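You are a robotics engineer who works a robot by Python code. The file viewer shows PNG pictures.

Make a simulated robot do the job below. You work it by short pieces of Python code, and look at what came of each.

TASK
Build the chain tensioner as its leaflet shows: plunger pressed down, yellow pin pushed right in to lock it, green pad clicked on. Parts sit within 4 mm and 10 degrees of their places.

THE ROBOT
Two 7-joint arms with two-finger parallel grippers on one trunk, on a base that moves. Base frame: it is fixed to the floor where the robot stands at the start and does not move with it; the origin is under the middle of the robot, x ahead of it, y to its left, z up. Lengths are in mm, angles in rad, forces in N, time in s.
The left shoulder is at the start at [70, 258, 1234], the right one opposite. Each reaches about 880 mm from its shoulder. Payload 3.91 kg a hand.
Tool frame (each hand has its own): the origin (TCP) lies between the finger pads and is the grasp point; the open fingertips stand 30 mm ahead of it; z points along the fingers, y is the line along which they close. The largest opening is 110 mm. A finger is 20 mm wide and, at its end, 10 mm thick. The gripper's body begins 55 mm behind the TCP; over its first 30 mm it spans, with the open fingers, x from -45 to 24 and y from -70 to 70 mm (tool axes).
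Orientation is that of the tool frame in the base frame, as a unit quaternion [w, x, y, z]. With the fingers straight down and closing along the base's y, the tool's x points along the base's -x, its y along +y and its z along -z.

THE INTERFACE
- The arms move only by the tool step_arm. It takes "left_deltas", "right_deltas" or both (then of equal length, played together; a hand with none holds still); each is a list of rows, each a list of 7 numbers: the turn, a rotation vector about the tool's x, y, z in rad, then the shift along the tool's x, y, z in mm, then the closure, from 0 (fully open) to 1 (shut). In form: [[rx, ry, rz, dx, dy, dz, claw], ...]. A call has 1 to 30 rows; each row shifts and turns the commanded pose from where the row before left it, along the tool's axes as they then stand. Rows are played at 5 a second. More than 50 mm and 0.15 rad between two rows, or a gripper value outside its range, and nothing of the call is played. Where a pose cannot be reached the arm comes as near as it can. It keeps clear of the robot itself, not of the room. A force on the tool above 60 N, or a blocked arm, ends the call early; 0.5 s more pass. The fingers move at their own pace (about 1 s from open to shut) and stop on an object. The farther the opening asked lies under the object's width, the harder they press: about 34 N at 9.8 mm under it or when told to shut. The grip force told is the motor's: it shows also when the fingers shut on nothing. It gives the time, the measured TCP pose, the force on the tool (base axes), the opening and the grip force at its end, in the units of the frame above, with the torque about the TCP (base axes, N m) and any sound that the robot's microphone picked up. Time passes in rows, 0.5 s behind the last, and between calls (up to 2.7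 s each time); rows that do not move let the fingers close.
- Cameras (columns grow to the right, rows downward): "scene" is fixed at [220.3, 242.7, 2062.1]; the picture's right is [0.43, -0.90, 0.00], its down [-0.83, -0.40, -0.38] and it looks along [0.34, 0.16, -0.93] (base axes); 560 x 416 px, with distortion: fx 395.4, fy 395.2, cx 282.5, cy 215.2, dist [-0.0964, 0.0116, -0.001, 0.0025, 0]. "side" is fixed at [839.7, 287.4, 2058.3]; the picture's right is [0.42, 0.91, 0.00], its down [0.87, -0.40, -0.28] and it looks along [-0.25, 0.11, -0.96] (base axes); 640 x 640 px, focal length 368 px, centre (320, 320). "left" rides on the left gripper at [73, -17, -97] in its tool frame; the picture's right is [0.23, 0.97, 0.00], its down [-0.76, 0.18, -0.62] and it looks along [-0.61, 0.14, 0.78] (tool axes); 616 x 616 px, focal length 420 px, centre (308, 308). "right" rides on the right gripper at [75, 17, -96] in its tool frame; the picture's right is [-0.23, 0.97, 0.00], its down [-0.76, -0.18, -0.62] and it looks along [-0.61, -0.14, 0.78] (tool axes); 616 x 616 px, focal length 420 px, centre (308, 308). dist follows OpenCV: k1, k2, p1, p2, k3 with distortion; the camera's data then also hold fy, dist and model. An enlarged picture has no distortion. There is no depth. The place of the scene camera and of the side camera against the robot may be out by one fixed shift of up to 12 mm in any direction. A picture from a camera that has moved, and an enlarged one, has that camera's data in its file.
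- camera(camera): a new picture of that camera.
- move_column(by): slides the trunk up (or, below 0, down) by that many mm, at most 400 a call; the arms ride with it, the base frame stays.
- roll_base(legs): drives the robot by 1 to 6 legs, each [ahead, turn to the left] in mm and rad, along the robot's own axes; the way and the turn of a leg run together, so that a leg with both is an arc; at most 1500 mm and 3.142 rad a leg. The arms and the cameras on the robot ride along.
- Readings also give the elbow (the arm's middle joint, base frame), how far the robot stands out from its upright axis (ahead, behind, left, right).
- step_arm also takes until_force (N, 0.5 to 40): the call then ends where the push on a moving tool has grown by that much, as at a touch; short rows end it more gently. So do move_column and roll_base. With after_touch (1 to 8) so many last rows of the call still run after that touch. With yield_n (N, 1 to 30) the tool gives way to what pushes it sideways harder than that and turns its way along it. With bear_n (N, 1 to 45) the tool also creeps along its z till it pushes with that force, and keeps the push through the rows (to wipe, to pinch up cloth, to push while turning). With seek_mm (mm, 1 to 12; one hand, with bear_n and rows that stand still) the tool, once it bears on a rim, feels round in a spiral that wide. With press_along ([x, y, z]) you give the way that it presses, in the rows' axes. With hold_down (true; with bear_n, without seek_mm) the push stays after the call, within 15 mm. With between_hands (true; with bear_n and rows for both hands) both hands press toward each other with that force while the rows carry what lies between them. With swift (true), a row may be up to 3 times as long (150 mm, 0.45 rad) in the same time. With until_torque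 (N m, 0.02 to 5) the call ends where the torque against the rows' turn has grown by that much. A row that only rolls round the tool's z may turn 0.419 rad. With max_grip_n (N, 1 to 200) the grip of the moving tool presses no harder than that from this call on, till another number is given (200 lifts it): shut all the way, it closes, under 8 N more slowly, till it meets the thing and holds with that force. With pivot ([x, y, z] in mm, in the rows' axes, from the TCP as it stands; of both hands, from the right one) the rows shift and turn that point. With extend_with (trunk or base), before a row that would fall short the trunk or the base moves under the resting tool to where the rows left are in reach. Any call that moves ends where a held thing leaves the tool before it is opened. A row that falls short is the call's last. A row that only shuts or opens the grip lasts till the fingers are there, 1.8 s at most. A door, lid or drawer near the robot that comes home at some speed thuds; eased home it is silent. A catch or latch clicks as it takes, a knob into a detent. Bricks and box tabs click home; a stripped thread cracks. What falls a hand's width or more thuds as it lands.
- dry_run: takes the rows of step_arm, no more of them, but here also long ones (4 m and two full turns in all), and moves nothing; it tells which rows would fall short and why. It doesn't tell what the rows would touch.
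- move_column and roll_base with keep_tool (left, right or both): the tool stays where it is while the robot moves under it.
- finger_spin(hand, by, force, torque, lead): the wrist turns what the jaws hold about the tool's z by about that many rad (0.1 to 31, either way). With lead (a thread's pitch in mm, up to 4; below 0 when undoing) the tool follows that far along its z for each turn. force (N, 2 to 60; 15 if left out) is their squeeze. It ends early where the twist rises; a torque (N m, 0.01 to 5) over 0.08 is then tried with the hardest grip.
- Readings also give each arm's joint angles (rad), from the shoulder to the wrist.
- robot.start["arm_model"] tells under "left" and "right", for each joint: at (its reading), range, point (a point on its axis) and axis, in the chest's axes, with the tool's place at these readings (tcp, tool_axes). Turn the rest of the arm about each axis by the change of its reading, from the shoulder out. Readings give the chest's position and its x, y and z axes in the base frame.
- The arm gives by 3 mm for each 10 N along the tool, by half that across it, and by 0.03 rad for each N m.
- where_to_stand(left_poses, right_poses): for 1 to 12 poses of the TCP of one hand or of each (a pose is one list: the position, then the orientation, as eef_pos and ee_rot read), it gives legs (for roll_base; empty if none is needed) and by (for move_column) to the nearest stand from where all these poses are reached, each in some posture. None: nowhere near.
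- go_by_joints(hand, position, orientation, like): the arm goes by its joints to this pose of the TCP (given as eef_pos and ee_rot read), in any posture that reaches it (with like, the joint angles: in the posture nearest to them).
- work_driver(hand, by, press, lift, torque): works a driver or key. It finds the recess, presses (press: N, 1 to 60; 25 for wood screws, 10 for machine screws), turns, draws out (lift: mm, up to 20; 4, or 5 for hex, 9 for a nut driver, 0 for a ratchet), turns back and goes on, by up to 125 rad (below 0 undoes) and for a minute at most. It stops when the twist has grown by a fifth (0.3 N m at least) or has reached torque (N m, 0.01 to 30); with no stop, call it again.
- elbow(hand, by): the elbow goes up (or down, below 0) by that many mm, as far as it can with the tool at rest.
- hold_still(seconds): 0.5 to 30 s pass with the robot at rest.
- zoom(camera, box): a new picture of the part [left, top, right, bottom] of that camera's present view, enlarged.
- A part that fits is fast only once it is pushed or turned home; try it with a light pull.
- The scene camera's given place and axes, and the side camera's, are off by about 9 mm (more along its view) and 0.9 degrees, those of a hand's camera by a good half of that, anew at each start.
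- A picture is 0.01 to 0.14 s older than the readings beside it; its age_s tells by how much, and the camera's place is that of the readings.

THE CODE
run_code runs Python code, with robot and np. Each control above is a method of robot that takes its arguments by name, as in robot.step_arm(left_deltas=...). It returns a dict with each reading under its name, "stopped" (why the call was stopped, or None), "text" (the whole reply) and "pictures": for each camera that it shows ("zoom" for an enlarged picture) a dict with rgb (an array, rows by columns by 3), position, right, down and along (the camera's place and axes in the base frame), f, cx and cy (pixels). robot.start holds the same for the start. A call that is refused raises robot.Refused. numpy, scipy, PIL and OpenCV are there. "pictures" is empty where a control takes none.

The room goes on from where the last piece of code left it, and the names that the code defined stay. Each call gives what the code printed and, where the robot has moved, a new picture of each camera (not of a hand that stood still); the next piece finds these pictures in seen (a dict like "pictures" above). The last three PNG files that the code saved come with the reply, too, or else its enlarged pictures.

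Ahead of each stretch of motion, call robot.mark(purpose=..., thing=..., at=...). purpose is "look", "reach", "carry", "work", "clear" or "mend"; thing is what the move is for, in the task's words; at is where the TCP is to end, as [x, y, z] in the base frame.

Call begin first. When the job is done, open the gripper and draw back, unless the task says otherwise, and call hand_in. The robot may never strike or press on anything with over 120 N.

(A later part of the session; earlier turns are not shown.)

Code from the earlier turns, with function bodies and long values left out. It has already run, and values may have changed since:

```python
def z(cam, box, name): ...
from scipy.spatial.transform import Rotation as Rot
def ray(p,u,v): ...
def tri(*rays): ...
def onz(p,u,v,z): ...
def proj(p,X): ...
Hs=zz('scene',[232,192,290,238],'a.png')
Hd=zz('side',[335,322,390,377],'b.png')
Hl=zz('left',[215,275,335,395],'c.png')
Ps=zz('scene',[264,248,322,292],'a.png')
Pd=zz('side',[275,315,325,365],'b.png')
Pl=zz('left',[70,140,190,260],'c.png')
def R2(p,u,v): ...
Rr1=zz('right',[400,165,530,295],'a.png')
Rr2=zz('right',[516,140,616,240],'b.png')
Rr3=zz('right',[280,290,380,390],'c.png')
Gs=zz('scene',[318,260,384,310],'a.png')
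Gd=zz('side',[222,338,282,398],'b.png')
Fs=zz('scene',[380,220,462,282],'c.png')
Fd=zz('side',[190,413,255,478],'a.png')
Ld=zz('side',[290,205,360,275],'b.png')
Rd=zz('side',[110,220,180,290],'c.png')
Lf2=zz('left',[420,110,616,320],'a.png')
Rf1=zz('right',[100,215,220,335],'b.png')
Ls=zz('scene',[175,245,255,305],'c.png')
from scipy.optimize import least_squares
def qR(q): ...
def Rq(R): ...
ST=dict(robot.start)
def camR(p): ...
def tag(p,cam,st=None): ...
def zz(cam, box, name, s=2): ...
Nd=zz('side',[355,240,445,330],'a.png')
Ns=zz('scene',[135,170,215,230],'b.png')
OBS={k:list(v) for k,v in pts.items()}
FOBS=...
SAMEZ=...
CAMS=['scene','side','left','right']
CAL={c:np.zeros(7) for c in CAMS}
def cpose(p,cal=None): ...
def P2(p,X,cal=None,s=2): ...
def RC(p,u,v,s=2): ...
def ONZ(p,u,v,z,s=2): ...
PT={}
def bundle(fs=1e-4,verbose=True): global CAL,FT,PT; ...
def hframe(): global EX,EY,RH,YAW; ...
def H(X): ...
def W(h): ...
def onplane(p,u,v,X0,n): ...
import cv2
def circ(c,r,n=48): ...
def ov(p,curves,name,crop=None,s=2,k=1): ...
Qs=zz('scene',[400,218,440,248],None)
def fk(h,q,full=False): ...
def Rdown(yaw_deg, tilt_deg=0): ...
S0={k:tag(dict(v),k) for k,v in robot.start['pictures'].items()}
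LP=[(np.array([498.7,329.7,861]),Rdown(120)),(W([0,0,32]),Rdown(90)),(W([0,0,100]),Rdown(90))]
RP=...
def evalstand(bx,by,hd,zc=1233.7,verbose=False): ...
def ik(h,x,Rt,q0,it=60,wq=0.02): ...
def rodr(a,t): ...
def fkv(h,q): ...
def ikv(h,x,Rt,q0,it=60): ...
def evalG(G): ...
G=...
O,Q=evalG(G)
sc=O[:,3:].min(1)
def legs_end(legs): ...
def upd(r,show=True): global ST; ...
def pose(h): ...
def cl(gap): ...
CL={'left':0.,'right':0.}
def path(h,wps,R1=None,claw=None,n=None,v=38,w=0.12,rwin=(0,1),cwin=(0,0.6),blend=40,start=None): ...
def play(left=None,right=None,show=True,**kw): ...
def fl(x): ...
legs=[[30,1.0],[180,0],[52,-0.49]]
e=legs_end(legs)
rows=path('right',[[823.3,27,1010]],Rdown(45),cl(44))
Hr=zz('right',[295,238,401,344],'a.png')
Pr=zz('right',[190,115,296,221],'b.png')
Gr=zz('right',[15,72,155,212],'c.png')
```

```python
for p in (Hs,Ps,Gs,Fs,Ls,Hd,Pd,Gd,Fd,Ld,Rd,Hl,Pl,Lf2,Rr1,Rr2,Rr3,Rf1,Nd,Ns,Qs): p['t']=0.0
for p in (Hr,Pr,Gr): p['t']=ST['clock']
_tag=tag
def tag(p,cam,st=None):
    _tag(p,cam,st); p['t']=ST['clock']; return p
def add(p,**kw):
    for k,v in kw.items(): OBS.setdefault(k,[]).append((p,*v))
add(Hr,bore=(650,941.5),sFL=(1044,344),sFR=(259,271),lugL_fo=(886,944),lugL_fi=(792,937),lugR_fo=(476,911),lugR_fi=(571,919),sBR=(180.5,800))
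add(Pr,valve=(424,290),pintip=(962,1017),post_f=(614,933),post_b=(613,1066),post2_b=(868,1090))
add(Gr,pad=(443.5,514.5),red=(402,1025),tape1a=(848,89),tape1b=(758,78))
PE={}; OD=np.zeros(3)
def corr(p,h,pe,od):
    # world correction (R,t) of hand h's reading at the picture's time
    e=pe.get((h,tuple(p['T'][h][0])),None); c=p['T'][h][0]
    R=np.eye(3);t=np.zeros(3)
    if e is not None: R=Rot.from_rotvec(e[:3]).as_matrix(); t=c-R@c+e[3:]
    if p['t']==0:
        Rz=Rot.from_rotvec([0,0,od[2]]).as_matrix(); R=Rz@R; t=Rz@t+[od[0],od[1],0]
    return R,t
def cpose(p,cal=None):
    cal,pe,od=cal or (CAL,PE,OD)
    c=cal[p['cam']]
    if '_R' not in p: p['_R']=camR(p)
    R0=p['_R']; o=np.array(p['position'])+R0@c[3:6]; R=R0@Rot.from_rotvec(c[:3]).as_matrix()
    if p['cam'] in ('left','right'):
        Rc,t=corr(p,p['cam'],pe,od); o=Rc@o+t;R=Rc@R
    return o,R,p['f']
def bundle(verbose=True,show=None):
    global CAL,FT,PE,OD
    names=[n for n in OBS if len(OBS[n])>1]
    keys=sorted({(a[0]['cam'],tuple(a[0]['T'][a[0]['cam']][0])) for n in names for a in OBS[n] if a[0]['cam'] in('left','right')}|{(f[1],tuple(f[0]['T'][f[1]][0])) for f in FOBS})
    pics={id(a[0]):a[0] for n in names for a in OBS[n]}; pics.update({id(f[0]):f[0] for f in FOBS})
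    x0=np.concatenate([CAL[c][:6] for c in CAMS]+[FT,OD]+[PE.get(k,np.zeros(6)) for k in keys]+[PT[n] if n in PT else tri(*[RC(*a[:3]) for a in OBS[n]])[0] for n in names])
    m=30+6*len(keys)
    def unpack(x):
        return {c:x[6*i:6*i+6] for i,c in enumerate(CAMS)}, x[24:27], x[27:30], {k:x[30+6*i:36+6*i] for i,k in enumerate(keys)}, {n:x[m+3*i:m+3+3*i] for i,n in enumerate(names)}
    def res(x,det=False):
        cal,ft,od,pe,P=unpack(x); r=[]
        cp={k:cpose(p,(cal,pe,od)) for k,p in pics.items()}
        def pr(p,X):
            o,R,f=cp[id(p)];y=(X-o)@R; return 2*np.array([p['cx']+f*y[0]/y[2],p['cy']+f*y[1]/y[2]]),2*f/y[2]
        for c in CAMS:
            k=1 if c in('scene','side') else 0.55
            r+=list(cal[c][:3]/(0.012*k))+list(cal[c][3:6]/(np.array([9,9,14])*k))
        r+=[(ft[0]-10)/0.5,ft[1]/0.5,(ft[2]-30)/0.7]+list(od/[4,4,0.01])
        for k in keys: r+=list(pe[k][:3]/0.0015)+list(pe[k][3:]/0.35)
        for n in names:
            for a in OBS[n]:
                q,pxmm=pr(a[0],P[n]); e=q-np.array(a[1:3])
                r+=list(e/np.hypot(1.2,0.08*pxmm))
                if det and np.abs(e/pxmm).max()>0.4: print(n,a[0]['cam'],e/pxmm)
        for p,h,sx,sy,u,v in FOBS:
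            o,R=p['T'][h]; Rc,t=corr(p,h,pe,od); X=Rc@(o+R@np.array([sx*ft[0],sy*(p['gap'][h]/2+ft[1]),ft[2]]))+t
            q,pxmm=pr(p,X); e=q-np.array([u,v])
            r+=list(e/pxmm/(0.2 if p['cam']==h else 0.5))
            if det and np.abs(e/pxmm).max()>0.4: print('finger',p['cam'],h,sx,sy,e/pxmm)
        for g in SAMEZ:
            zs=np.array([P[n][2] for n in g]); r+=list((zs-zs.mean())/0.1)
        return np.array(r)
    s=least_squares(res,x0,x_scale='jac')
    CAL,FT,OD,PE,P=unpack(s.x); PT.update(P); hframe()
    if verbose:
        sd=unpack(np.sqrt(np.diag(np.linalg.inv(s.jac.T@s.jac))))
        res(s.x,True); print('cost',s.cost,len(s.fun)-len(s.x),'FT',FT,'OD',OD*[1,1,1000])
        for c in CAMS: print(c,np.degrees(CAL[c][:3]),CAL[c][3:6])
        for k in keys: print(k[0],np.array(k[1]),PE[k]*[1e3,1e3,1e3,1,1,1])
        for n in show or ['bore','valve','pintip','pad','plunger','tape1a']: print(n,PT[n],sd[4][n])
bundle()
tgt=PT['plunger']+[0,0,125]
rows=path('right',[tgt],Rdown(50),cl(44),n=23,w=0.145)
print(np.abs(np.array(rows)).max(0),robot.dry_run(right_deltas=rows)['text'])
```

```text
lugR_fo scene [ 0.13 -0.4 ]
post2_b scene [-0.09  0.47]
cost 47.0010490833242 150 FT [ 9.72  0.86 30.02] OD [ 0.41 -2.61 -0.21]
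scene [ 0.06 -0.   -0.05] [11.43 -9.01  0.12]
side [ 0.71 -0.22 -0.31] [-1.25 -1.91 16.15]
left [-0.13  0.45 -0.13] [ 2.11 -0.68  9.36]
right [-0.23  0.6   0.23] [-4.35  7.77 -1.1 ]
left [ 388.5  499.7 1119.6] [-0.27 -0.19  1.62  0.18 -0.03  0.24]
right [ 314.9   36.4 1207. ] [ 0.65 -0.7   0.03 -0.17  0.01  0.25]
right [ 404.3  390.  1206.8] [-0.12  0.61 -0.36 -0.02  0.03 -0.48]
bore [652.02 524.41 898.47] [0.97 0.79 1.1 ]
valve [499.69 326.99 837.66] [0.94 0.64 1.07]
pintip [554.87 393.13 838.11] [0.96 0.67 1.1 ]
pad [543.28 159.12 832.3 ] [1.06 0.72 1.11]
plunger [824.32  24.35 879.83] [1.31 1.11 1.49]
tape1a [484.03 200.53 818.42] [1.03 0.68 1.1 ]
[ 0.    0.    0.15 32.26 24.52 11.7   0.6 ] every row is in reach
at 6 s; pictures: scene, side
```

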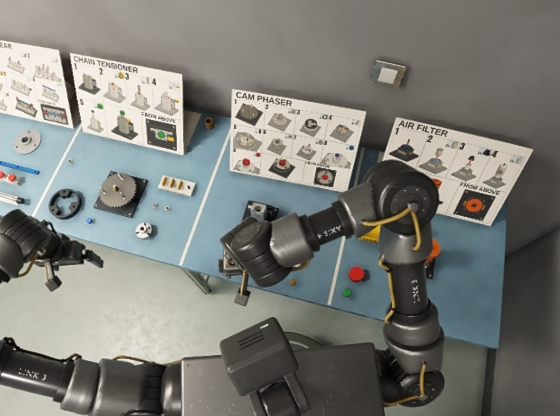

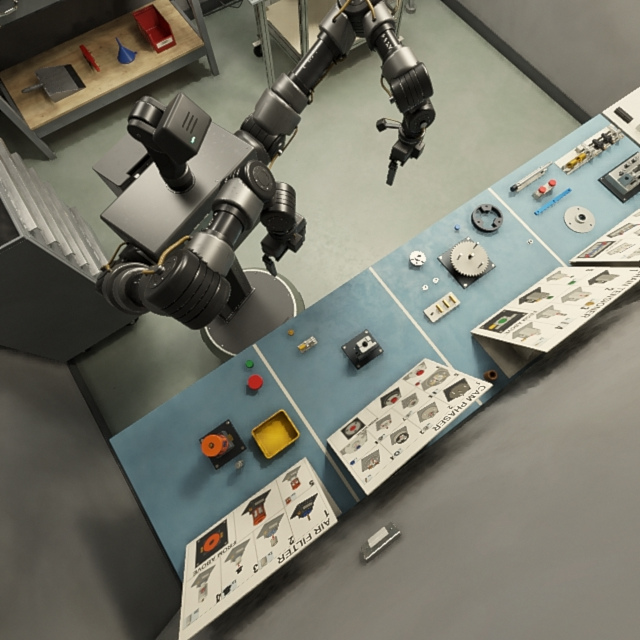

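```python
def und(u,v):
    K=np.array([[395.4,0,282.5],[0,395.2,215.2],[0,0,1]]);return cv2.undistortPoints(np.array([[[u,v]]],float),K,np.array([-0.0964,0.0116,-0.001,0.0025,0]),P=K)[0,0]
lt=tri(RC(S0['side'],338,519,1),RC(S0['scene'],*und(397,116),1));print('leaflet top',lt,H(lt[0]))
assert H(lt[0])[0]>200
tgt=PT['plunger']+[0,0,65]
rows=path('right',[PT['plunger']+[0,0,140],tgt],Rdown(45),cl(44),n=28,rwin=(0,0.88),blend=50)
robot.mark(purpose='reach',thing='plunger',at=fl(tgt))
r=play(right=rows)
Qr=zz('right',[200,130,400,330],'a.png'); print(P2(Qr,PT['plunger']))
```

```text
leaflet top (array([1029.  ,  242.49, 1097.79]), [1.95, 1.95]) [ 316.43 -348.52  199.32]
clock: 11.8
left_eef_pos: [233.7, 826.7, 1120.2]
left_ee_rot: [0.0, -0.263, 0.965, 0.0]
left_ft_force: [-1.0, -0.7, -0.5]
left_torque: [0.05, 0.03, -0.04]
left_finger_gap: 110.0
left_finger_force: 0.1
left_joint angles: [-0.3, 2.138, 0.304, 2.033, -1.271, 0.457, 2.276]
left_elbow: [1.4, 774.4, 1429.2]
right_eef_pos: [825.0, 26.1, 945.0]
right_ee_rot: [0.002, 0.884, 0.468, 0.0]
right_ft_force: [0.1, 0.1, 0.3]
right_torque: [-0.01, 0.01, 0.02]
right_finger_gap: 44.9
right_finger_force: 0.0
right_joint angles: [1.908, 1.014, -2.218, 1.658, -1.203, 0.14, -1.4]
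right_elbow: [687.2, -145.0, 1293.0]
right joints allow a turn about the tool's z of: [4.363, -1.571]
trunk travel left (down, up): [-744.0, 196.0]
robot x, y, heading: [150.6, 196.6, 0.53]
stands out: [591.0, 284.0, 658.0, 648.0]
chest position: [152.7, 198.0, 1235.3]
chest axes: [[0.8623, 0.5064, -0.0003], [-0.5064, 0.8623, 0.0], [0.0003, 0.0001, 1.0]]
[692.54 370.66]
at 12 s; pictures: scene, right, side, a.png
```

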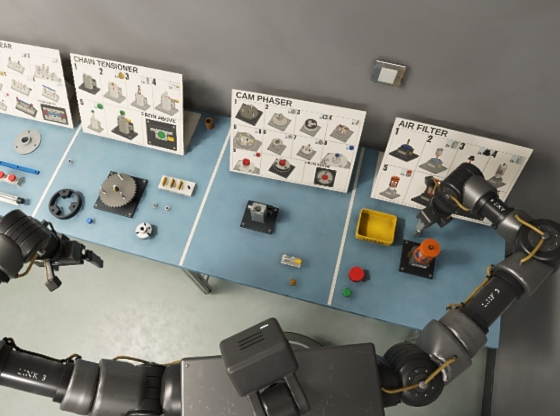

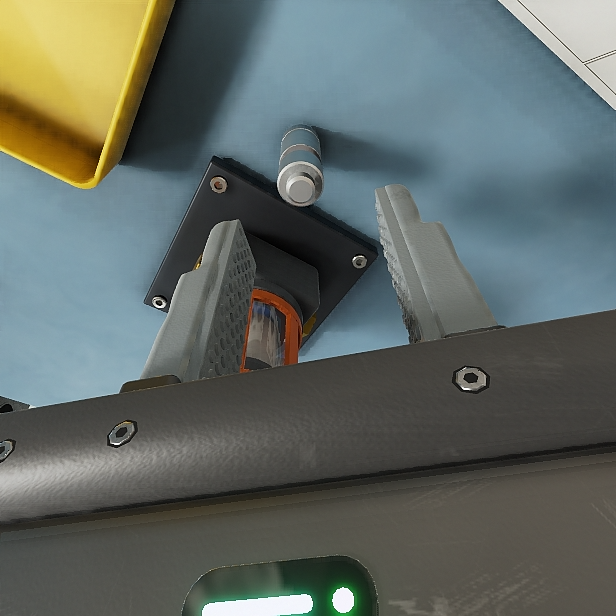

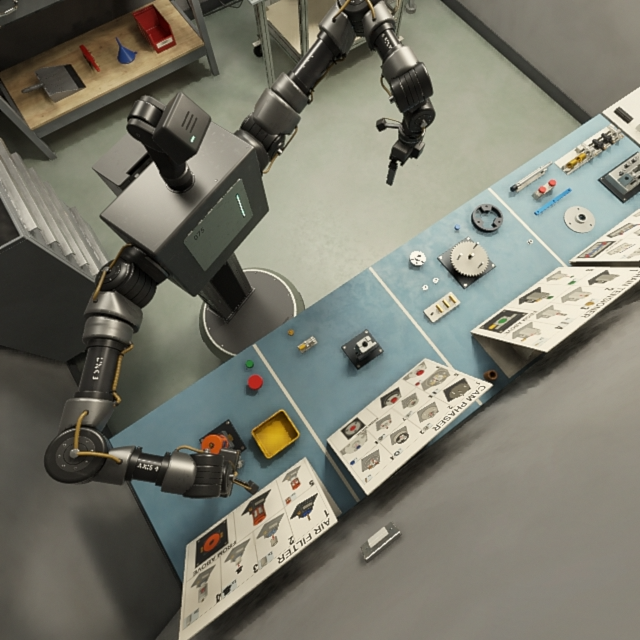

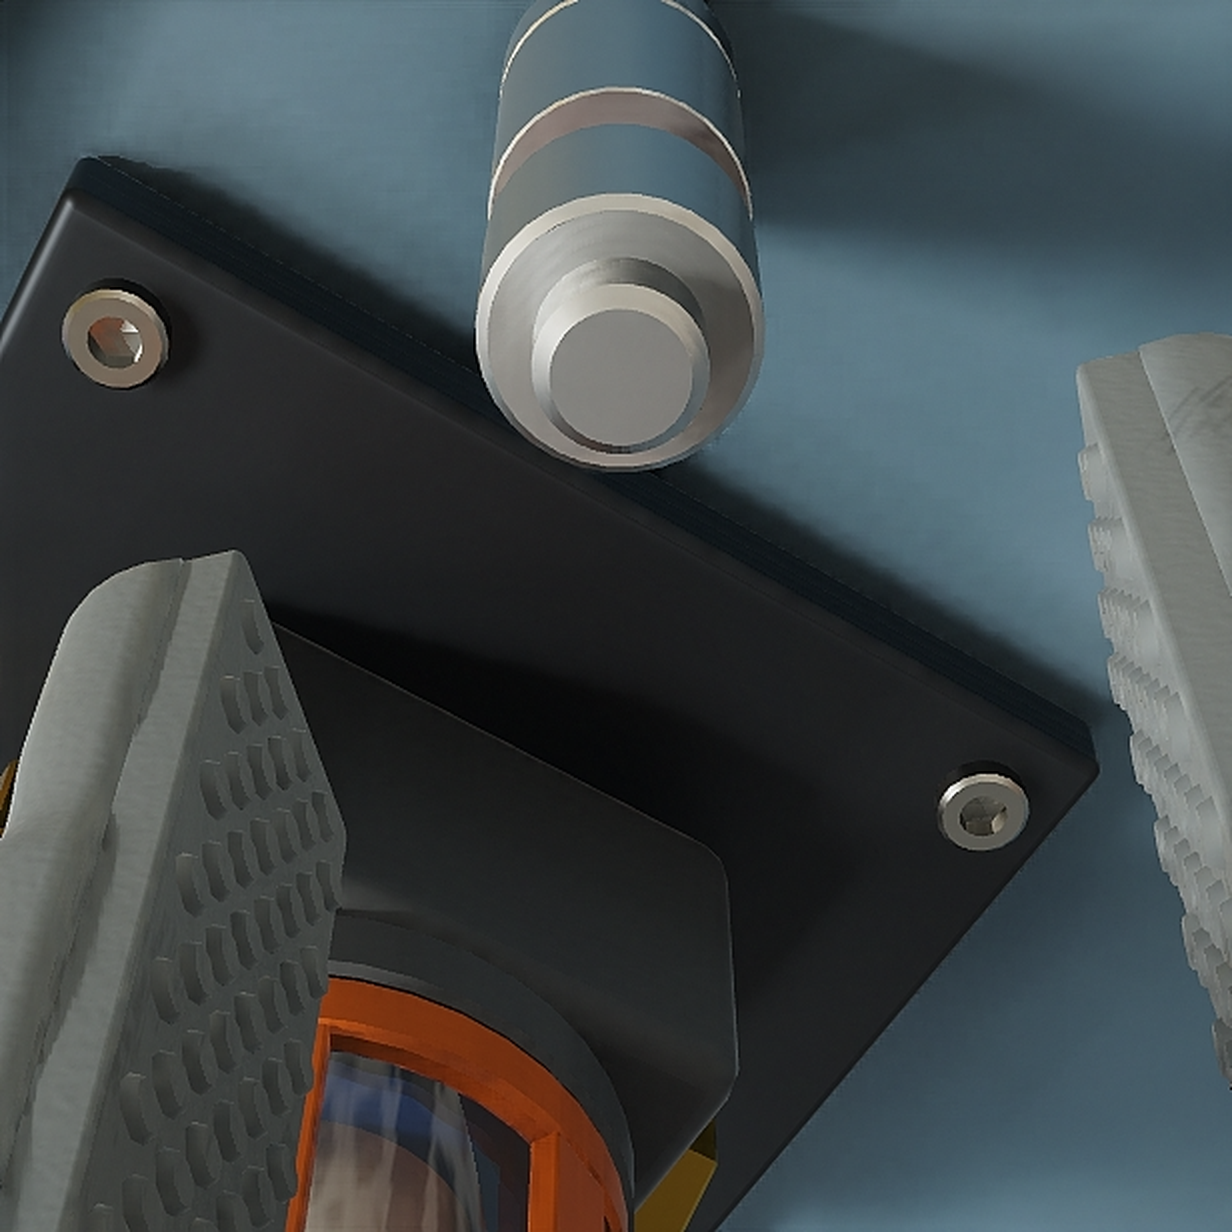

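```python
Qr2=zz('right',[135,110,345,320],'a.png')
for p in (Hs,Ps,Gs,Fs,Ls,Hd,Pd,Gd,Fd,Ld,Rd,Hl,Pl,Lf2,Rr1,Rr2,Rr3,Rf1,Nd,Ns,Qs,Hr,Pr,Gr): p['q']={h:robot.start[h+'_joint angles'] for h in ('left','right')}
for p in (Qr,Qr2): p['q']={h:ST[h+'_joint angles'] for h in ('left','right')}
def tag(p,cam,st=None):
    _tag(p,cam,st); p['t']=ST['clock']; p['q']={h:ST[h+'_joint angles'] for h in ('left','right')}; return p
tgt=PT['valve']+[0,0,95]
robot.mark(purpose='reach',thing='brass valve',at=fl(tgt))
r=upd(robot.go_by_joints(hand='left',position=fl(tgt),orientation=Rq(Rdown(90)),like=[1.75,-0.25,-2.05,1.85,-1.08,0.05,1.8]))
Vl=zz('left',[180,60,420,300],'b.png'); print(P2(Vl,PT['valve']))
```

```text
clock: 16.8
left_eef_pos: [500.9, 325.4, 933.1]
left_ee_rot: [0.0, 0.635, 0.773, -0.001]
left_ft_force: [-0.1, 0.1, -0.2]
left_torque: [-0.01, 0.02, -0.01]
left_finger_gap: 110.0
left_finger_force: 0.0
left_joint angles: [1.789, -0.246, -1.944, 1.848, -1.103, 0.094, 1.738]
left_elbow: [446.5, 534.6, 1299.9]
right_eef_pos: [825.2, 25.7, 945.1]
right_ee_rot: [0.002, 0.884, 0.468, 0.001]
right_ft_force: [0.0, -0.1, -0.2]
right_torque: [-0.01, 0.01, 0.03]
right_finger_gap: 44.9
right_finger_force: 0.0
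right_joint angles: [1.911, 1.014, -2.218, 1.66, -1.203, 0.141, -1.4]
right_elbow: [686.1, -149.9, 1289.0]
trunk travel left (down, up): [-744.0, 196.0]
robot x, y, heading: [150.6, 196.5, 0.53]
stands out: [590.0, 284.0, 329.0, 648.0]
chest position: [151.5, 197.6, 1234.1]
chest axes: [[0.8623, 0.5065, 0.0], [-0.5065, 0.8623, 0.0003], [0.0002, -0.0002, 1.0]]
[620.07 565.16]
at 17 s; pictures: scene, left, side, a.png, b.png
```

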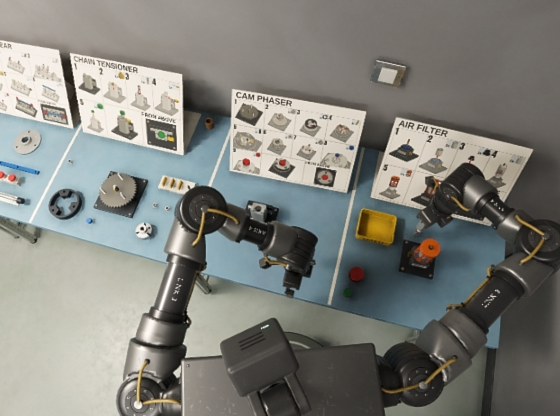

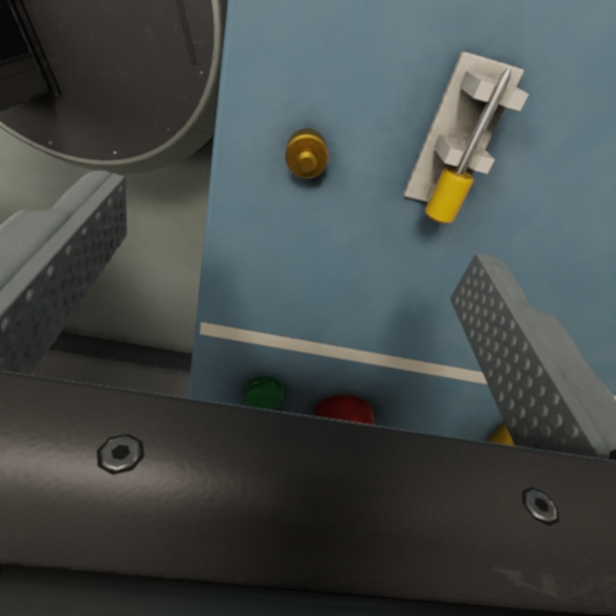

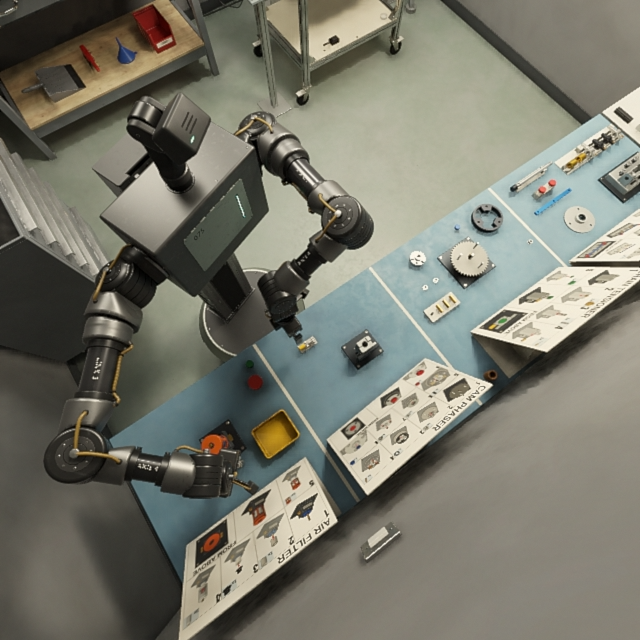

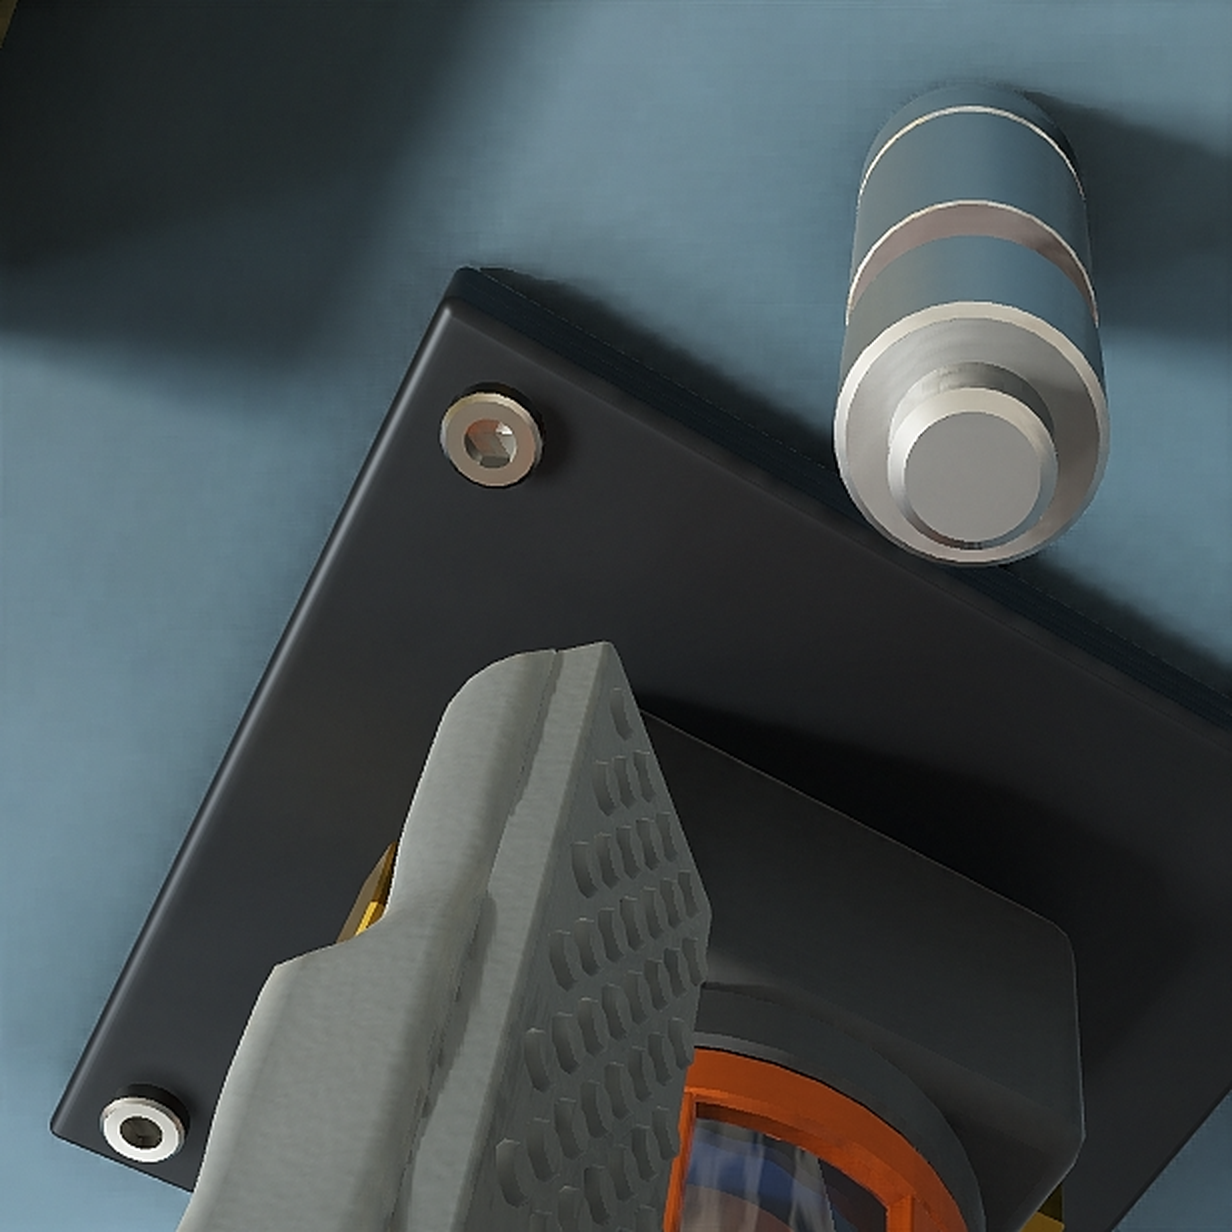

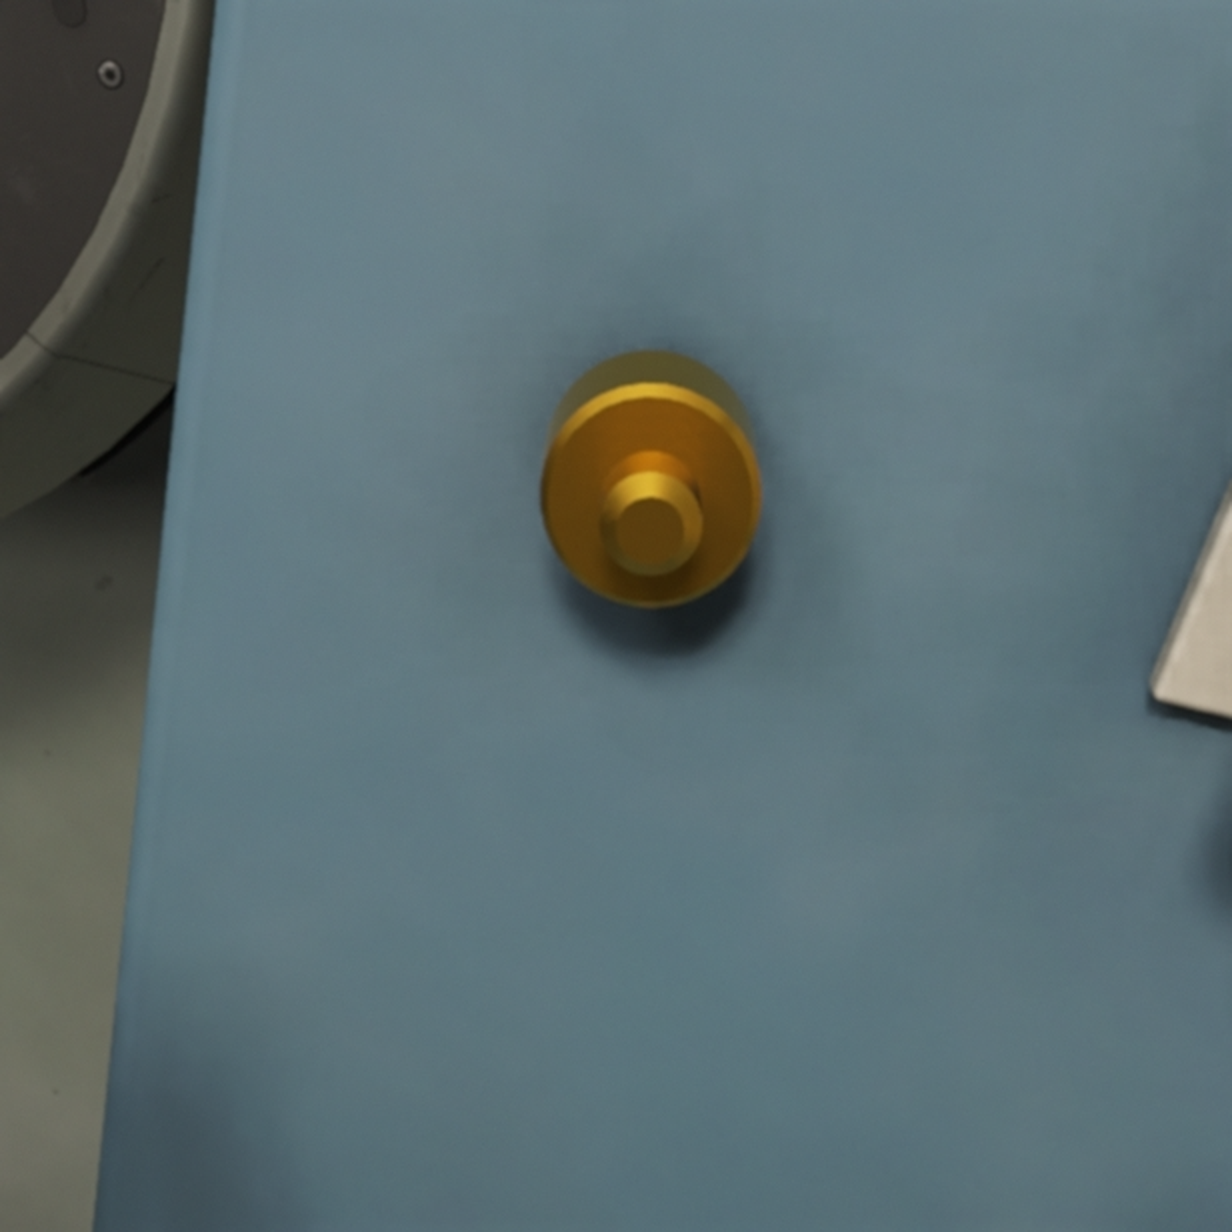

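```python
Vl2=zz('left',[380,40,570,230],'a.png')
Vl3=zz('left',[180,300,300,420],'b.png')
```

```text
at 17 s; pictures: a.png, b.png
```

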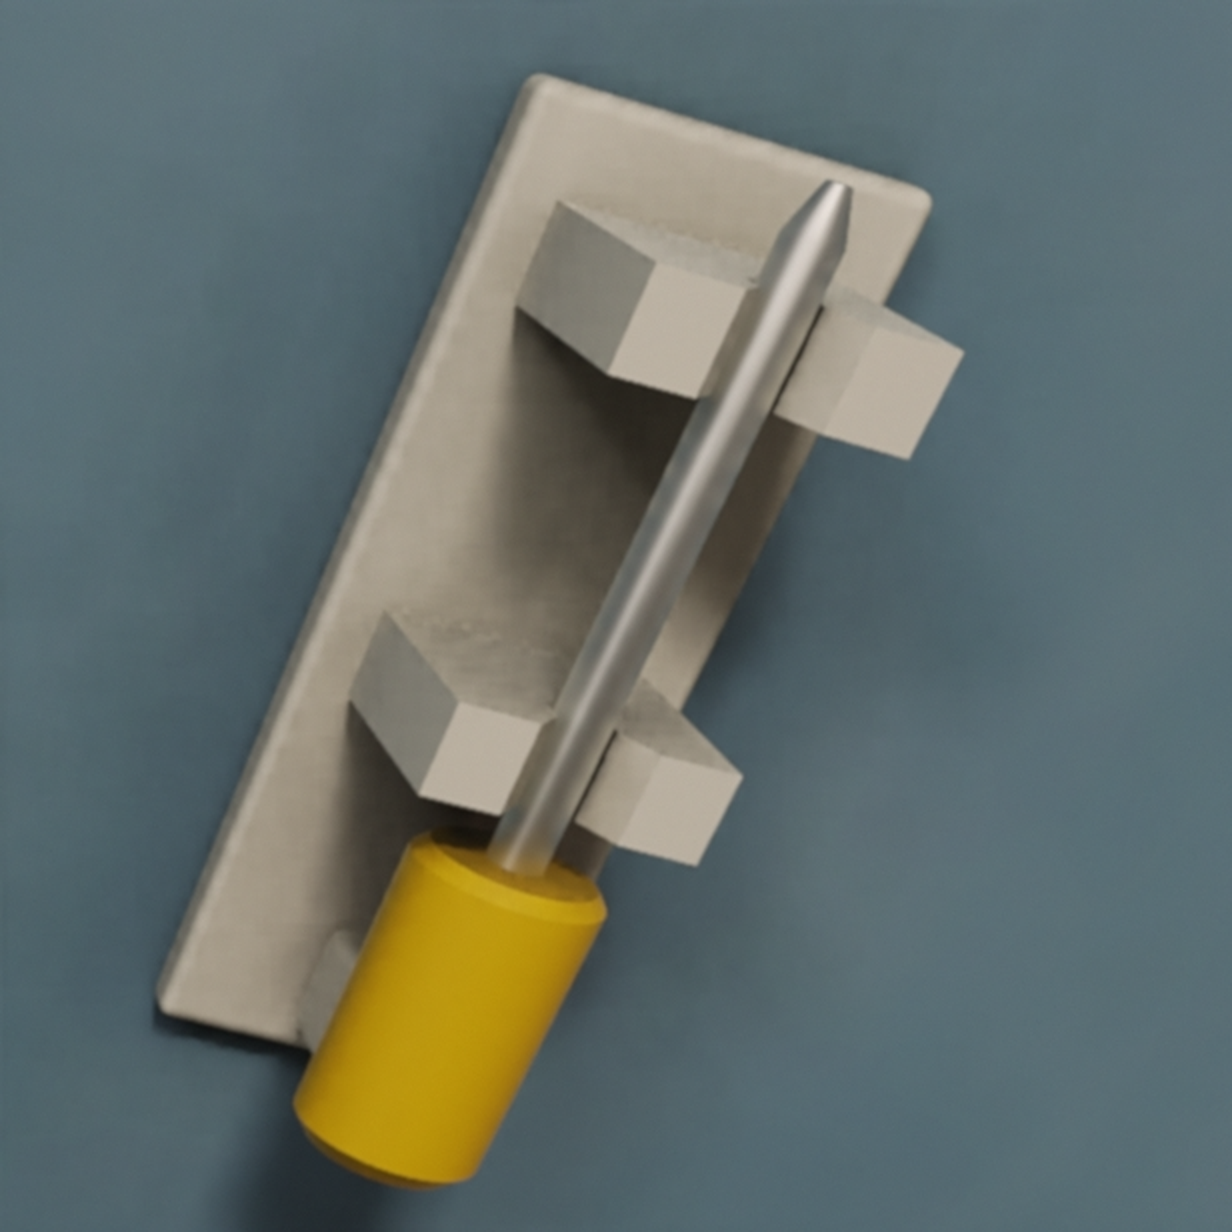

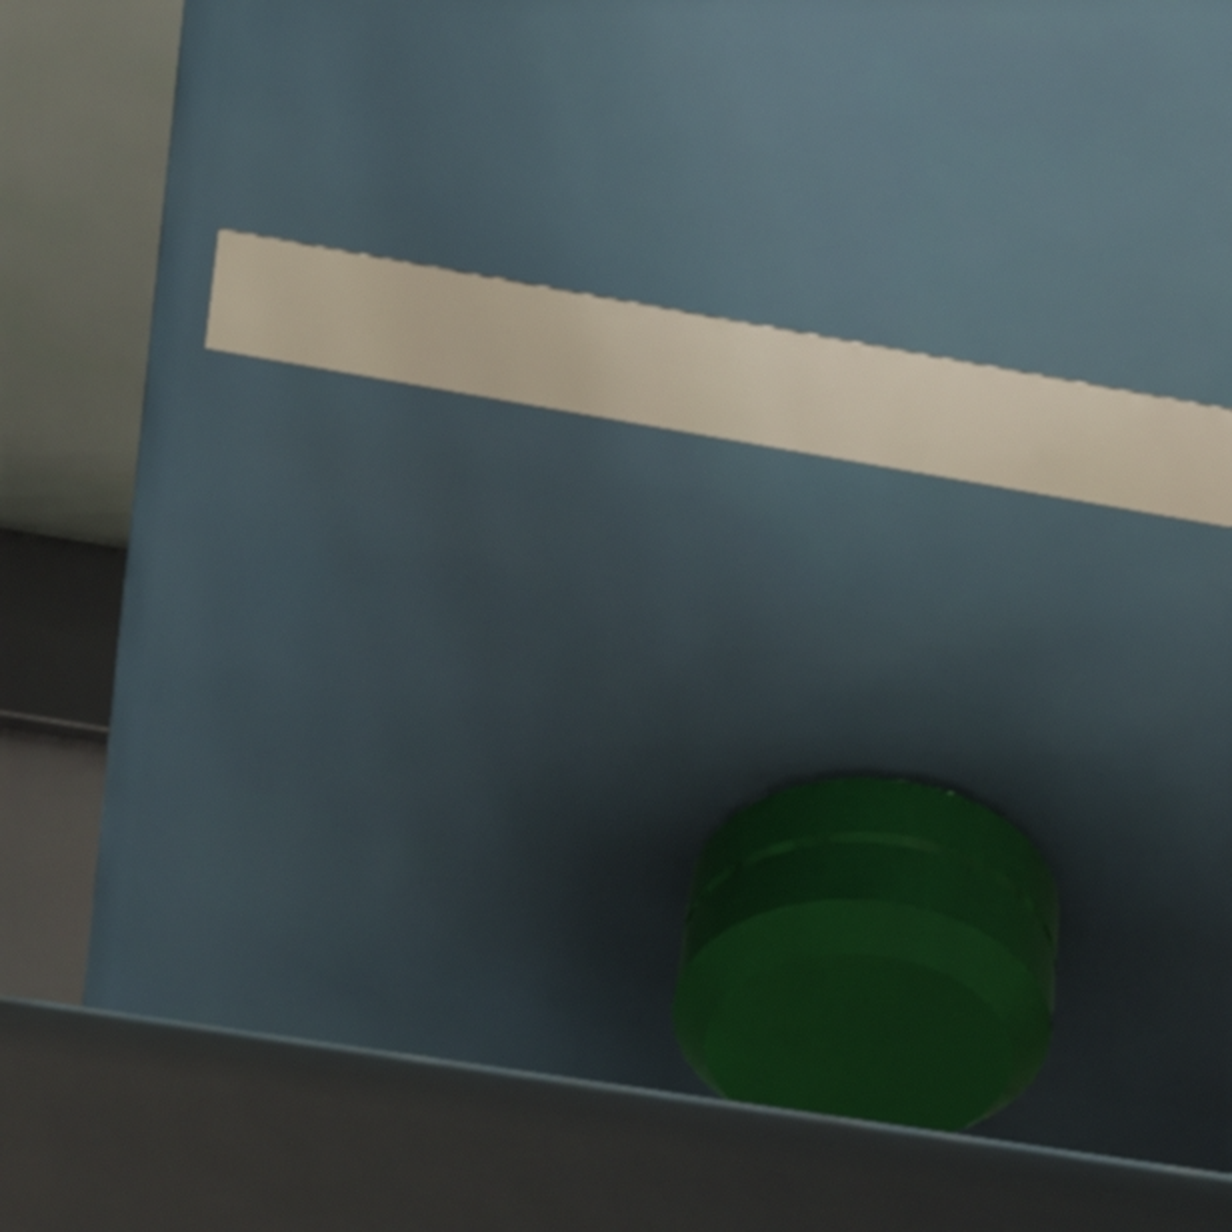

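```python
add(Qr,plunger=(621,377),fBL=(115,339),fBR=(983,812))
add(Qr2,plunger=(972,477),fBL=(490,440),fFL=(142,1129))
add(Fd,fBR=(531,1049)); SAMEZ[2].append('fBR')
FOBS+=[(Qr,'right',1,-1,240,548),(Qr,'right',-1,-1,347,835),(Qr,'right',1,1,1076,365)]
add(Vl,valve=(651,535))
add(Vl2,pintip=(839,185),post_f=(482,758),post_b=(680,811),post2_b=(894,395))
add(Vl3,tape1a=(219,229),tape1b=(205,349))
def bundle(verbose=True,show=None):
    global CAL,FT,PE,OD
    names=[n for n in OBS if len(OBS[n])>1]
    keys=sorted({(a[0]['cam'],tuple(a[0]['T'][a[0]['cam']][0])) for n in names for a in OBS[n] if a[0]['cam'] in('left','right')}|{(f[1],tuple(f[0]['T'][f[1]][0])) for f in FOBS})
    pics={id(a[0]):a[0] for n in names for a in OBS[n]}; pics.update({id(f[0]):f[0] for f in FOBS})
    x0=np.concatenate([CAL[c][:6] for c in CAMS]+[FT,OD]+[PE.get(k,np.zeros(6)) for k in keys]+[PT[n] if n in PT else tri(*[RC(*a[:3]) for a in OBS[n]])[0] for n in names])
    m=30+6*len(keys)
    def unpack(x):
        return {c:x[6*i:6*i+6] for i,c in enumerate(CAMS)}, x[24:27], x[27:30], {k:x[30+6*i:36+6*i] for i,k in enumerate(keys)}, {n:x[m+3*i:m+3+3*i] for i,n in enumerate(names)}
    def res(x,det=False):
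        cal,ft,od,pe,P=unpack(x); r=[]
        cp={k:cpose(p,(cal,pe,od)) for k,p in pics.items()}
        def pr(p,X):
            o,R,f=cp[id(p)];y=(X-o)@R; return 2*np.array([p['cx']+f*y[0]/y[2],p['cy']+f*y[1]/y[2]]),2*f/y[2]
        for c in CAMS:
            k=1 if c in('scene','side') else 0.55
            r+=list(cal[c][:3]/(0.012*k))+list(cal[c][3:6]/(np.array([9,9,14])*k))
        r+=[(ft[0]-10)/0.5,ft[1]/0.5,(ft[2]-30)/0.1]+list(od/[1,1,0.002])
        for k in keys: r+=list(pe[k][:3]/0.004)+list(pe[k][3:]/2.0)
        for n in names:
            for a in OBS[n]:
                q,pxmm=pr(a[0],P[n]); e=q-np.array(a[1:3])
                r+=list(e/np.hypot(1.2,0.08*pxmm))
                if det and np.abs(e/pxmm).max()>0.4: print(n,a[0]['cam'],e/pxmm)
        for p,h,sx,sy,u,v in FOBS:
            o,R=p['T'][h]; Rc,t=corr(p,h,pe,od); X=Rc@(o+R@np.array([sx*ft[0],sy*(p['gap'][h]/2+ft[1]),ft[2]]))+t
            q,pxmm=pr(p,X); e=q-np.array([u,v])
            r+=list(e/pxmm/(0.15 if p['cam']==h else 0.5))
            if det and np.abs(e/pxmm).max()>0.3: print('finger',p['cam'],h,sx,sy,e/pxmm)
        for g in SAMEZ:
            zs=np.array([P[n][2] for n in g]); r+=list((zs-zs.mean())/0.1)
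        return np.array(r)
    s=least_squares(res,x0,x_scale='jac')
    CAL,FT,OD,PE,P=unpack(s.x); PT.update(P); hframe()
    if verbose:
        res(s.x,True); print('cost',s.cost,len(s.fun)-len(s.x),'FT',FT,'OD',OD*[1,1,1000],'yaw',np.degrees(YAW))
        for c in CAMS: print(c,np.degrees(CAL[c][:3]),CAL[c][3:6])
        for k in keys: print(k[0],np.array(k[1]),PE[k]*[1e3,1e3,1e3,1,1,1])
        for n in show or ['bore','valve','pintip','pad','plunger','tape1a']: print(n,PT[n],H(PT[n]))
bundle()
REF={'left':Vl,'right':Qr}
def tpose(h):
    e=PE[(h,tuple(REF[h]['T'][h][0]))]; p,R=pose(h); return p+e[3:],Rot.from_rotvec(e[:3]).as_matrix()@R
def intool(h,X):
    p,R=tpose(h); return (np.array(X)-p)@R
print(intool('left',PT['valve']),intool('right',PT['plunger']))
g=PT['plunger'];zt=PT['tape1a'][2]
ov(Qr2,[circ(g,4.8),circ(g-[0,0,1.2],6),circ(g-[0,0,6],6),circ(g-[0,0,6.8],10),circ(g-[0,0,20],10),circ(g-[0,0,28],10),circ(g-[0,0,53],10),circ([g[0],g[1],zt],10)],'a.png',[760,40,1180,600],k=2);
```

```text
lugR_fo scene [ 0.14 -0.41]
post2_b scene [-0.08  0.44]
finger right right 1 -1 [-0.13  0.61]
finger right right -1 -1 [-0.11  0.49]
finger right right 1 1 [-0.18  0.37]
finger right right -1 1 [-0.05  0.32]
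finger right right 1 -1 [ 0.22 -0.51]
finger right right -1 -1 [ 0.08 -0.69]
finger right right 1 1 [ 0.15 -0.58]
cost 93.90647791479923 182 FT [ 9.69  1.   30.  ] OD [0.11 0.08 0.13] yaw 10.848005675982442
scene [0.05 0.07 0.07] [ 7.72 -9.92  1.41]
side [ 0.74 -0.23 -0.16] [ 0.9  -2.89 17.42]
left [-0.11  0.34 -0.04] [ 2.38 -0.59  9.15]
right [-0.32  0.23  0.22] [-3.16  7.15 -1.46]
left [ 388.5  499.7 1119.6] [-0.29 -0.11  1.2   0.99 -0.18  0.62]
left [500.9 325.4 933.1] [-1.23 -0.95  0.89 -1.68 -1.46 -0.09]
right [ 314.9   36.4 1207. ] [ 5.02 -0.79  0.88 -0.53  0.51  0.8 ]
right [ 404.3  390.  1206.8] [ 3.49  1.99  0.86 -0.02  2.79 -0.52]
right [825.   26.1 945. ] [-2.48 -1.73 -0.78  0.85 -1.65 -0.67]
bore [651.78 526.3  899.36] [0. 0. 0.]
valve [499.16 329.51 838.89] [-186.93 -164.55  -60.47]
pintip [554.43 395.4  839.23] [-120.24 -110.24  -60.13]
pad [542.28 161.84 833.51] [-176.13 -337.33  -65.85]
plunger [822.59  26.6  880.97] [  73.72 -522.91  -18.39]
tape1a [483.21 203.35 819.58] [-226.33 -285.45  -79.78]
[ 5.72  1.1  94.1 ] [ 0.24 -4.76 63.43]
at 17 s; pictures: a.png
```

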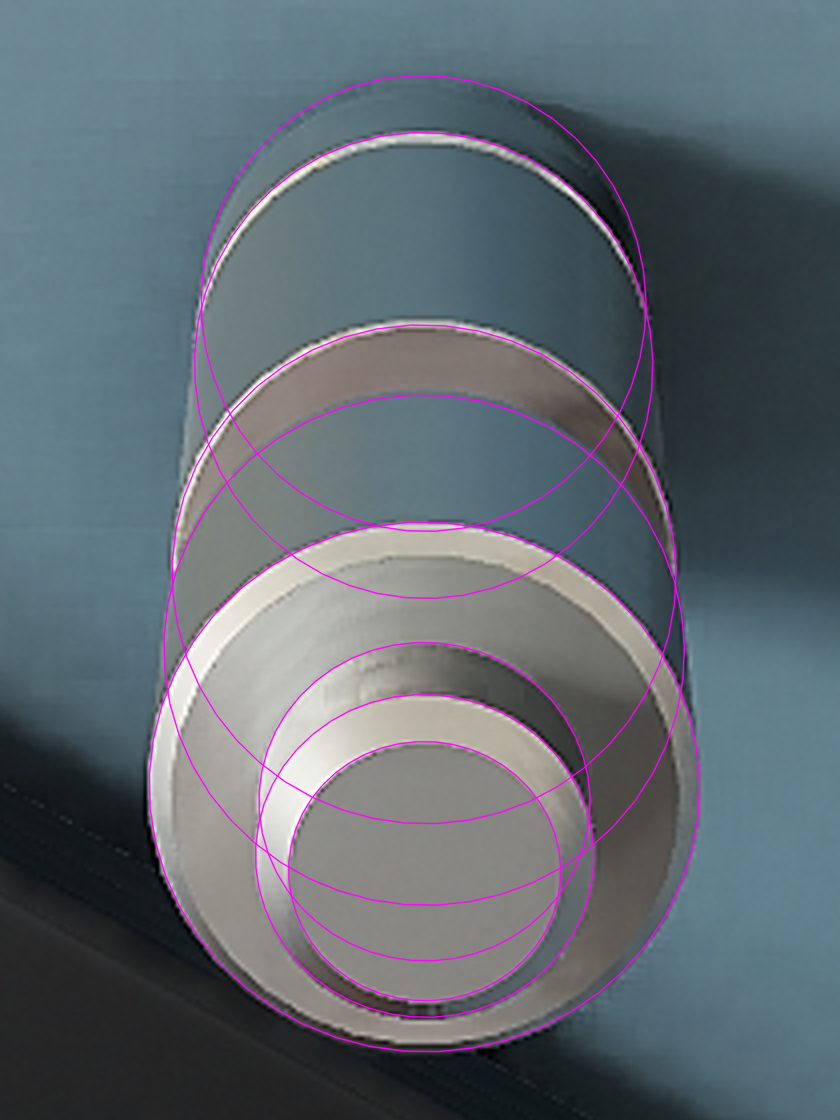

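```python
for nm,p in dict(S0r=S0['right'],Rr1=Rr1,Hr=Hr,Qr=Qr,Qr2=Qr2,S0l=S0['left'],Hl=Hl,Vl=Vl,Vl2=Vl2).items():
    o,R=p['T'][p['cam']]; print(nm,p['position'],(p['position']-o)@R,Rot.from_matrix(R.T@camR(p)).as_rotvec()*1000,p['f'],p['cx'],p['cy'])
Qr3=zz('right',[200,130,400,330],None)
p=Qr3;o,R=p['T'][p['cam']]; print(p['position'],(p['position']-o)@R,Rot.from_matrix(R.T@camR(p)).as_rotvec()*1000)
r=robot.camera(camera='right');print(r.keys(),r['text'])
```

```text
S0r [ 241.3   55.  1302.7] [ 73.6   18.41 -95.74] [-478.63 -601.58 1724.99] 420.0 308.0 308.0
Rr1 [ 241.3   55.  1302.7] [ 73.6   18.41 -95.74] [-478.63 -601.58 1724.99] 1990.1 -435.9 677.6
Hr [ 331.8  366.4 1303.2] [ 74.48  16.31 -96.4 ] [-477.97 -602.52 1722.97] 2440.7 75.5 406.8
Qr [ 880.7   77.  1041.7] [ 73.23  17.79 -96.77] [-480.16 -601.41 1723.09] 1293.6 332.6 548.2
Qr2 [ 880.7   77.  1041.7] [ 73.23  17.79 -96.77] [-480.16 -601.41 1723.09] 1232.0 507.5 580.8
S0l [ 316.6  481.  1217. ] [ 71.9 -18.7 -97.4] [-565.67 -450.63 1287.03] 420.0 308.0 308.0
Hl [ 316.6  481.  1217. ] [ 71.9 -18.7 -97.4] [-565.67 -450.63 1287.03] 2156.0 477.4 169.4
Vl [ 469.   394.8 1029.6] [ 74.15 -17.97 -96.57] [-567.94 -449.74 1287.29] 1078.0 328.5 636.5
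Vl2 [ 469.   394.8 1029.6] [ 74.15 -17.97 -96.57] [-567.94 -449.74 1287.29] 1361.7 -233.4 868.9
[ 880.8   76.6 1041.9] [ 73.34  17.8  -96.73] [-480.1  -602.4  1722.85]
dict_keys(['stopped', 'text', 'taken', 'pictures']) taken
at 17 s; pictures: 051_zoom.png
```

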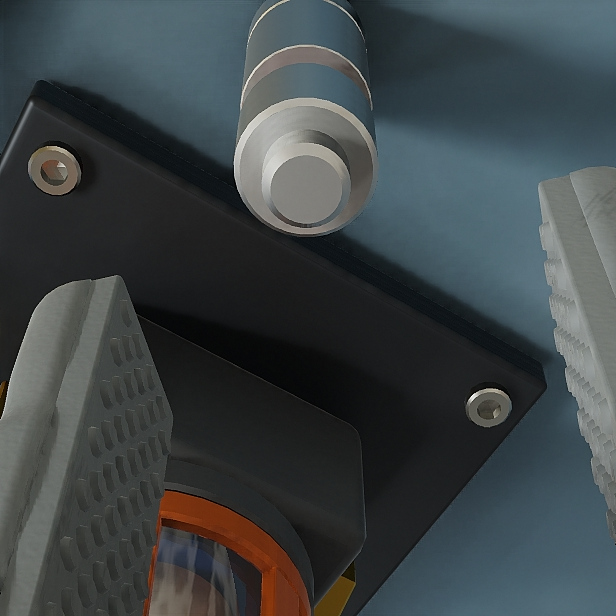

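```python
MT={'right':(np.array([74.,17.5,-96.3]),Rot.from_rotvec([-0.479,-0.602,1.7236]).as_matrix()),'left':(np.array([73.,-18,-97]),Rot.from_rotvec([-0.5668,-0.4502,1.2872]).as_matrix())}
def toolfromcam(p):
    t,Rm=MT[p['cam']]; R=camR(p)@Rm.T; return np.round(np.array(p['position'])-R@t,3),R
allp={id(a[0]):a[0] for n in OBS for a in OBS[n]}; allp.update({id(f[0]):f[0] for f in FOBS})
for p in allp.values():
    if p['cam'] in MT: p['T'][p['cam']]=toolfromcam(p)
    elif p['t']==0: p['T']={'left':toolfromcam(Hl),'right':toolfromcam(Rr1)}
def tag(p,cam,st=None):
    _tag(p,cam,st); p['t']=ST['clock']
    if cam in MT: p['T'][cam]=toolfromcam(p)
    return p
PE={}
bundle()
def cam(h): return tag(robot.camera(camera=h)['pictures'][h],h)
def tpose(h):
    e=PE[(h,tuple(REF[h]['T'][h][0]))]; p,R=cam(h)['T'][h]; return p+e[3:],Rot.from_rotvec(e[:3]).as_matrix()@R
print(intool('left',PT['valve']),intool('right',PT['plunger']))
```

```text
lugR_fo scene [ 0.14 -0.41]
post2_b scene [-0.08  0.43]
cost 44.82371290683526 182 FT [ 9.71  0.8  30.  ] OD [-0.02 -0.05  0.09] yaw 10.88025519501952
scene [0.04 0.05 0.04] [ 8.58 -9.8   3.47]
side [ 0.73 -0.23 -0.19] [ 0.44 -2.7  19.42]
left [-0.11  0.34 -0.07] [1.3  0.22 9.85]
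right [-0.27  0.42  0.24] [-2.88  7.36 -0.45]
left [ 389.57  498.89 1119.96] [ 0.03  0.42  1.48  0.35 -0.07  0.23]
left [500.83 326.53 932.71] [-1.   -1.13  1.09 -0.92 -0.63 -0.21]
right [ 315.23   37.27 1206.39] [ 2.6  -0.87 -0.18 -0.42 -0.14  0.78]
right [ 404.5   388.64 1206.89] [ 1.12  0.89 -0.35  0.12  1.35 -0.42]
right [824.88  25.17 945.5 ] [-1.28 -0.39 -1.76  0.47 -0.46 -0.16]
bore [651.56 525.56 899.4 ] [0. 0. 0.]
valve [499.33 329.04 839.06] [-186.58 -164.25  -60.34]
pintip [554.46 394.85 839.4 ] [-120.02 -110.04  -60.01]
pad [542.47 161.69 833.64] [-175.8  -336.74  -65.76]
plunger [822.33  26.88 881.08] [  73.58 -521.95  -18.33]
tape1a [483.48 203.09 819.75] [-225.92 -284.95  -79.66]
[ 3.46  0.01 93.43] [ 0.37 -4.4  64.34]
at 17 s; pictures: none, as the robot has not moved
```

```python
def brief(r,h):
    print('t',r['clock'],'stopped',r['stopped'],'|',h,r[h+'_eef_pos'],'F',r[h+'_ft_force'],'T',r[h+'_torque'],'gap',r[h+'_finger_gap'],r[h+'_finger_force'],'q',r[h+'_joint angles'],'elbow',r[h+'_elbow'])
    for l in r['text'].split('\n'):
        if not l.startswith(('clock','left_','right_','trunk tr','robot x','stands','chest')): print('  >',l)
def mv(h,wps,R1=None,claw=None,kw={},tail=0,**a):
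    rows=path(h,wps,R1,claw,start=tpose(h),**a); rows+= [[0,0,0,0,0,0,rows[-1][6]]]*tail
    r=play(**{h:rows},show=False,**kw); brief(r,h); return r
def grip(h,c,n=1,**kw):
    r=play(**{h:[[0,0,0,0,0,0,c]]*n},show=False,**kw); brief(r,h); return r
tgt=PT['valve']+[0,0,24.0]
robot.mark(purpose='reach',thing='brass valve',at=fl(tgt))
r=mv('left',[tgt+[0,0,25],tgt],Rdown(90),cl(26),n=8,cwin=(0,0.7))
print(intool('left',PT['valve']))
V2=zz('left',[230,140,390,300],None)
v=PT['valve']
ov(V2,[circ(v,2.8),circ(v-[0,0,1.6],4.5),circ(v-[0,0,7],4.5),circ(v-[0,0,7.8],9.8),circ([v[0],v[1],zt+0.8],9.8)],'a.png');
```

```text
t 18.9 stopped None | left [496.8, 331.6, 861.9] F [-0.2, -0.9, -0.1] T [0.0, 0.0, -0.02] gap 26.2 0.1 q [1.606, -0.253, -2.023, 1.765, -1.114, -0.054, 1.655] elbow [453.7, 534.4, 1231.7]
  > left joints allow a turn about the tool's z of: [4.712, -1.396]
[-1.81  3.26 21.04]
at 19 s; pictures: scene, left, side, a.png
```

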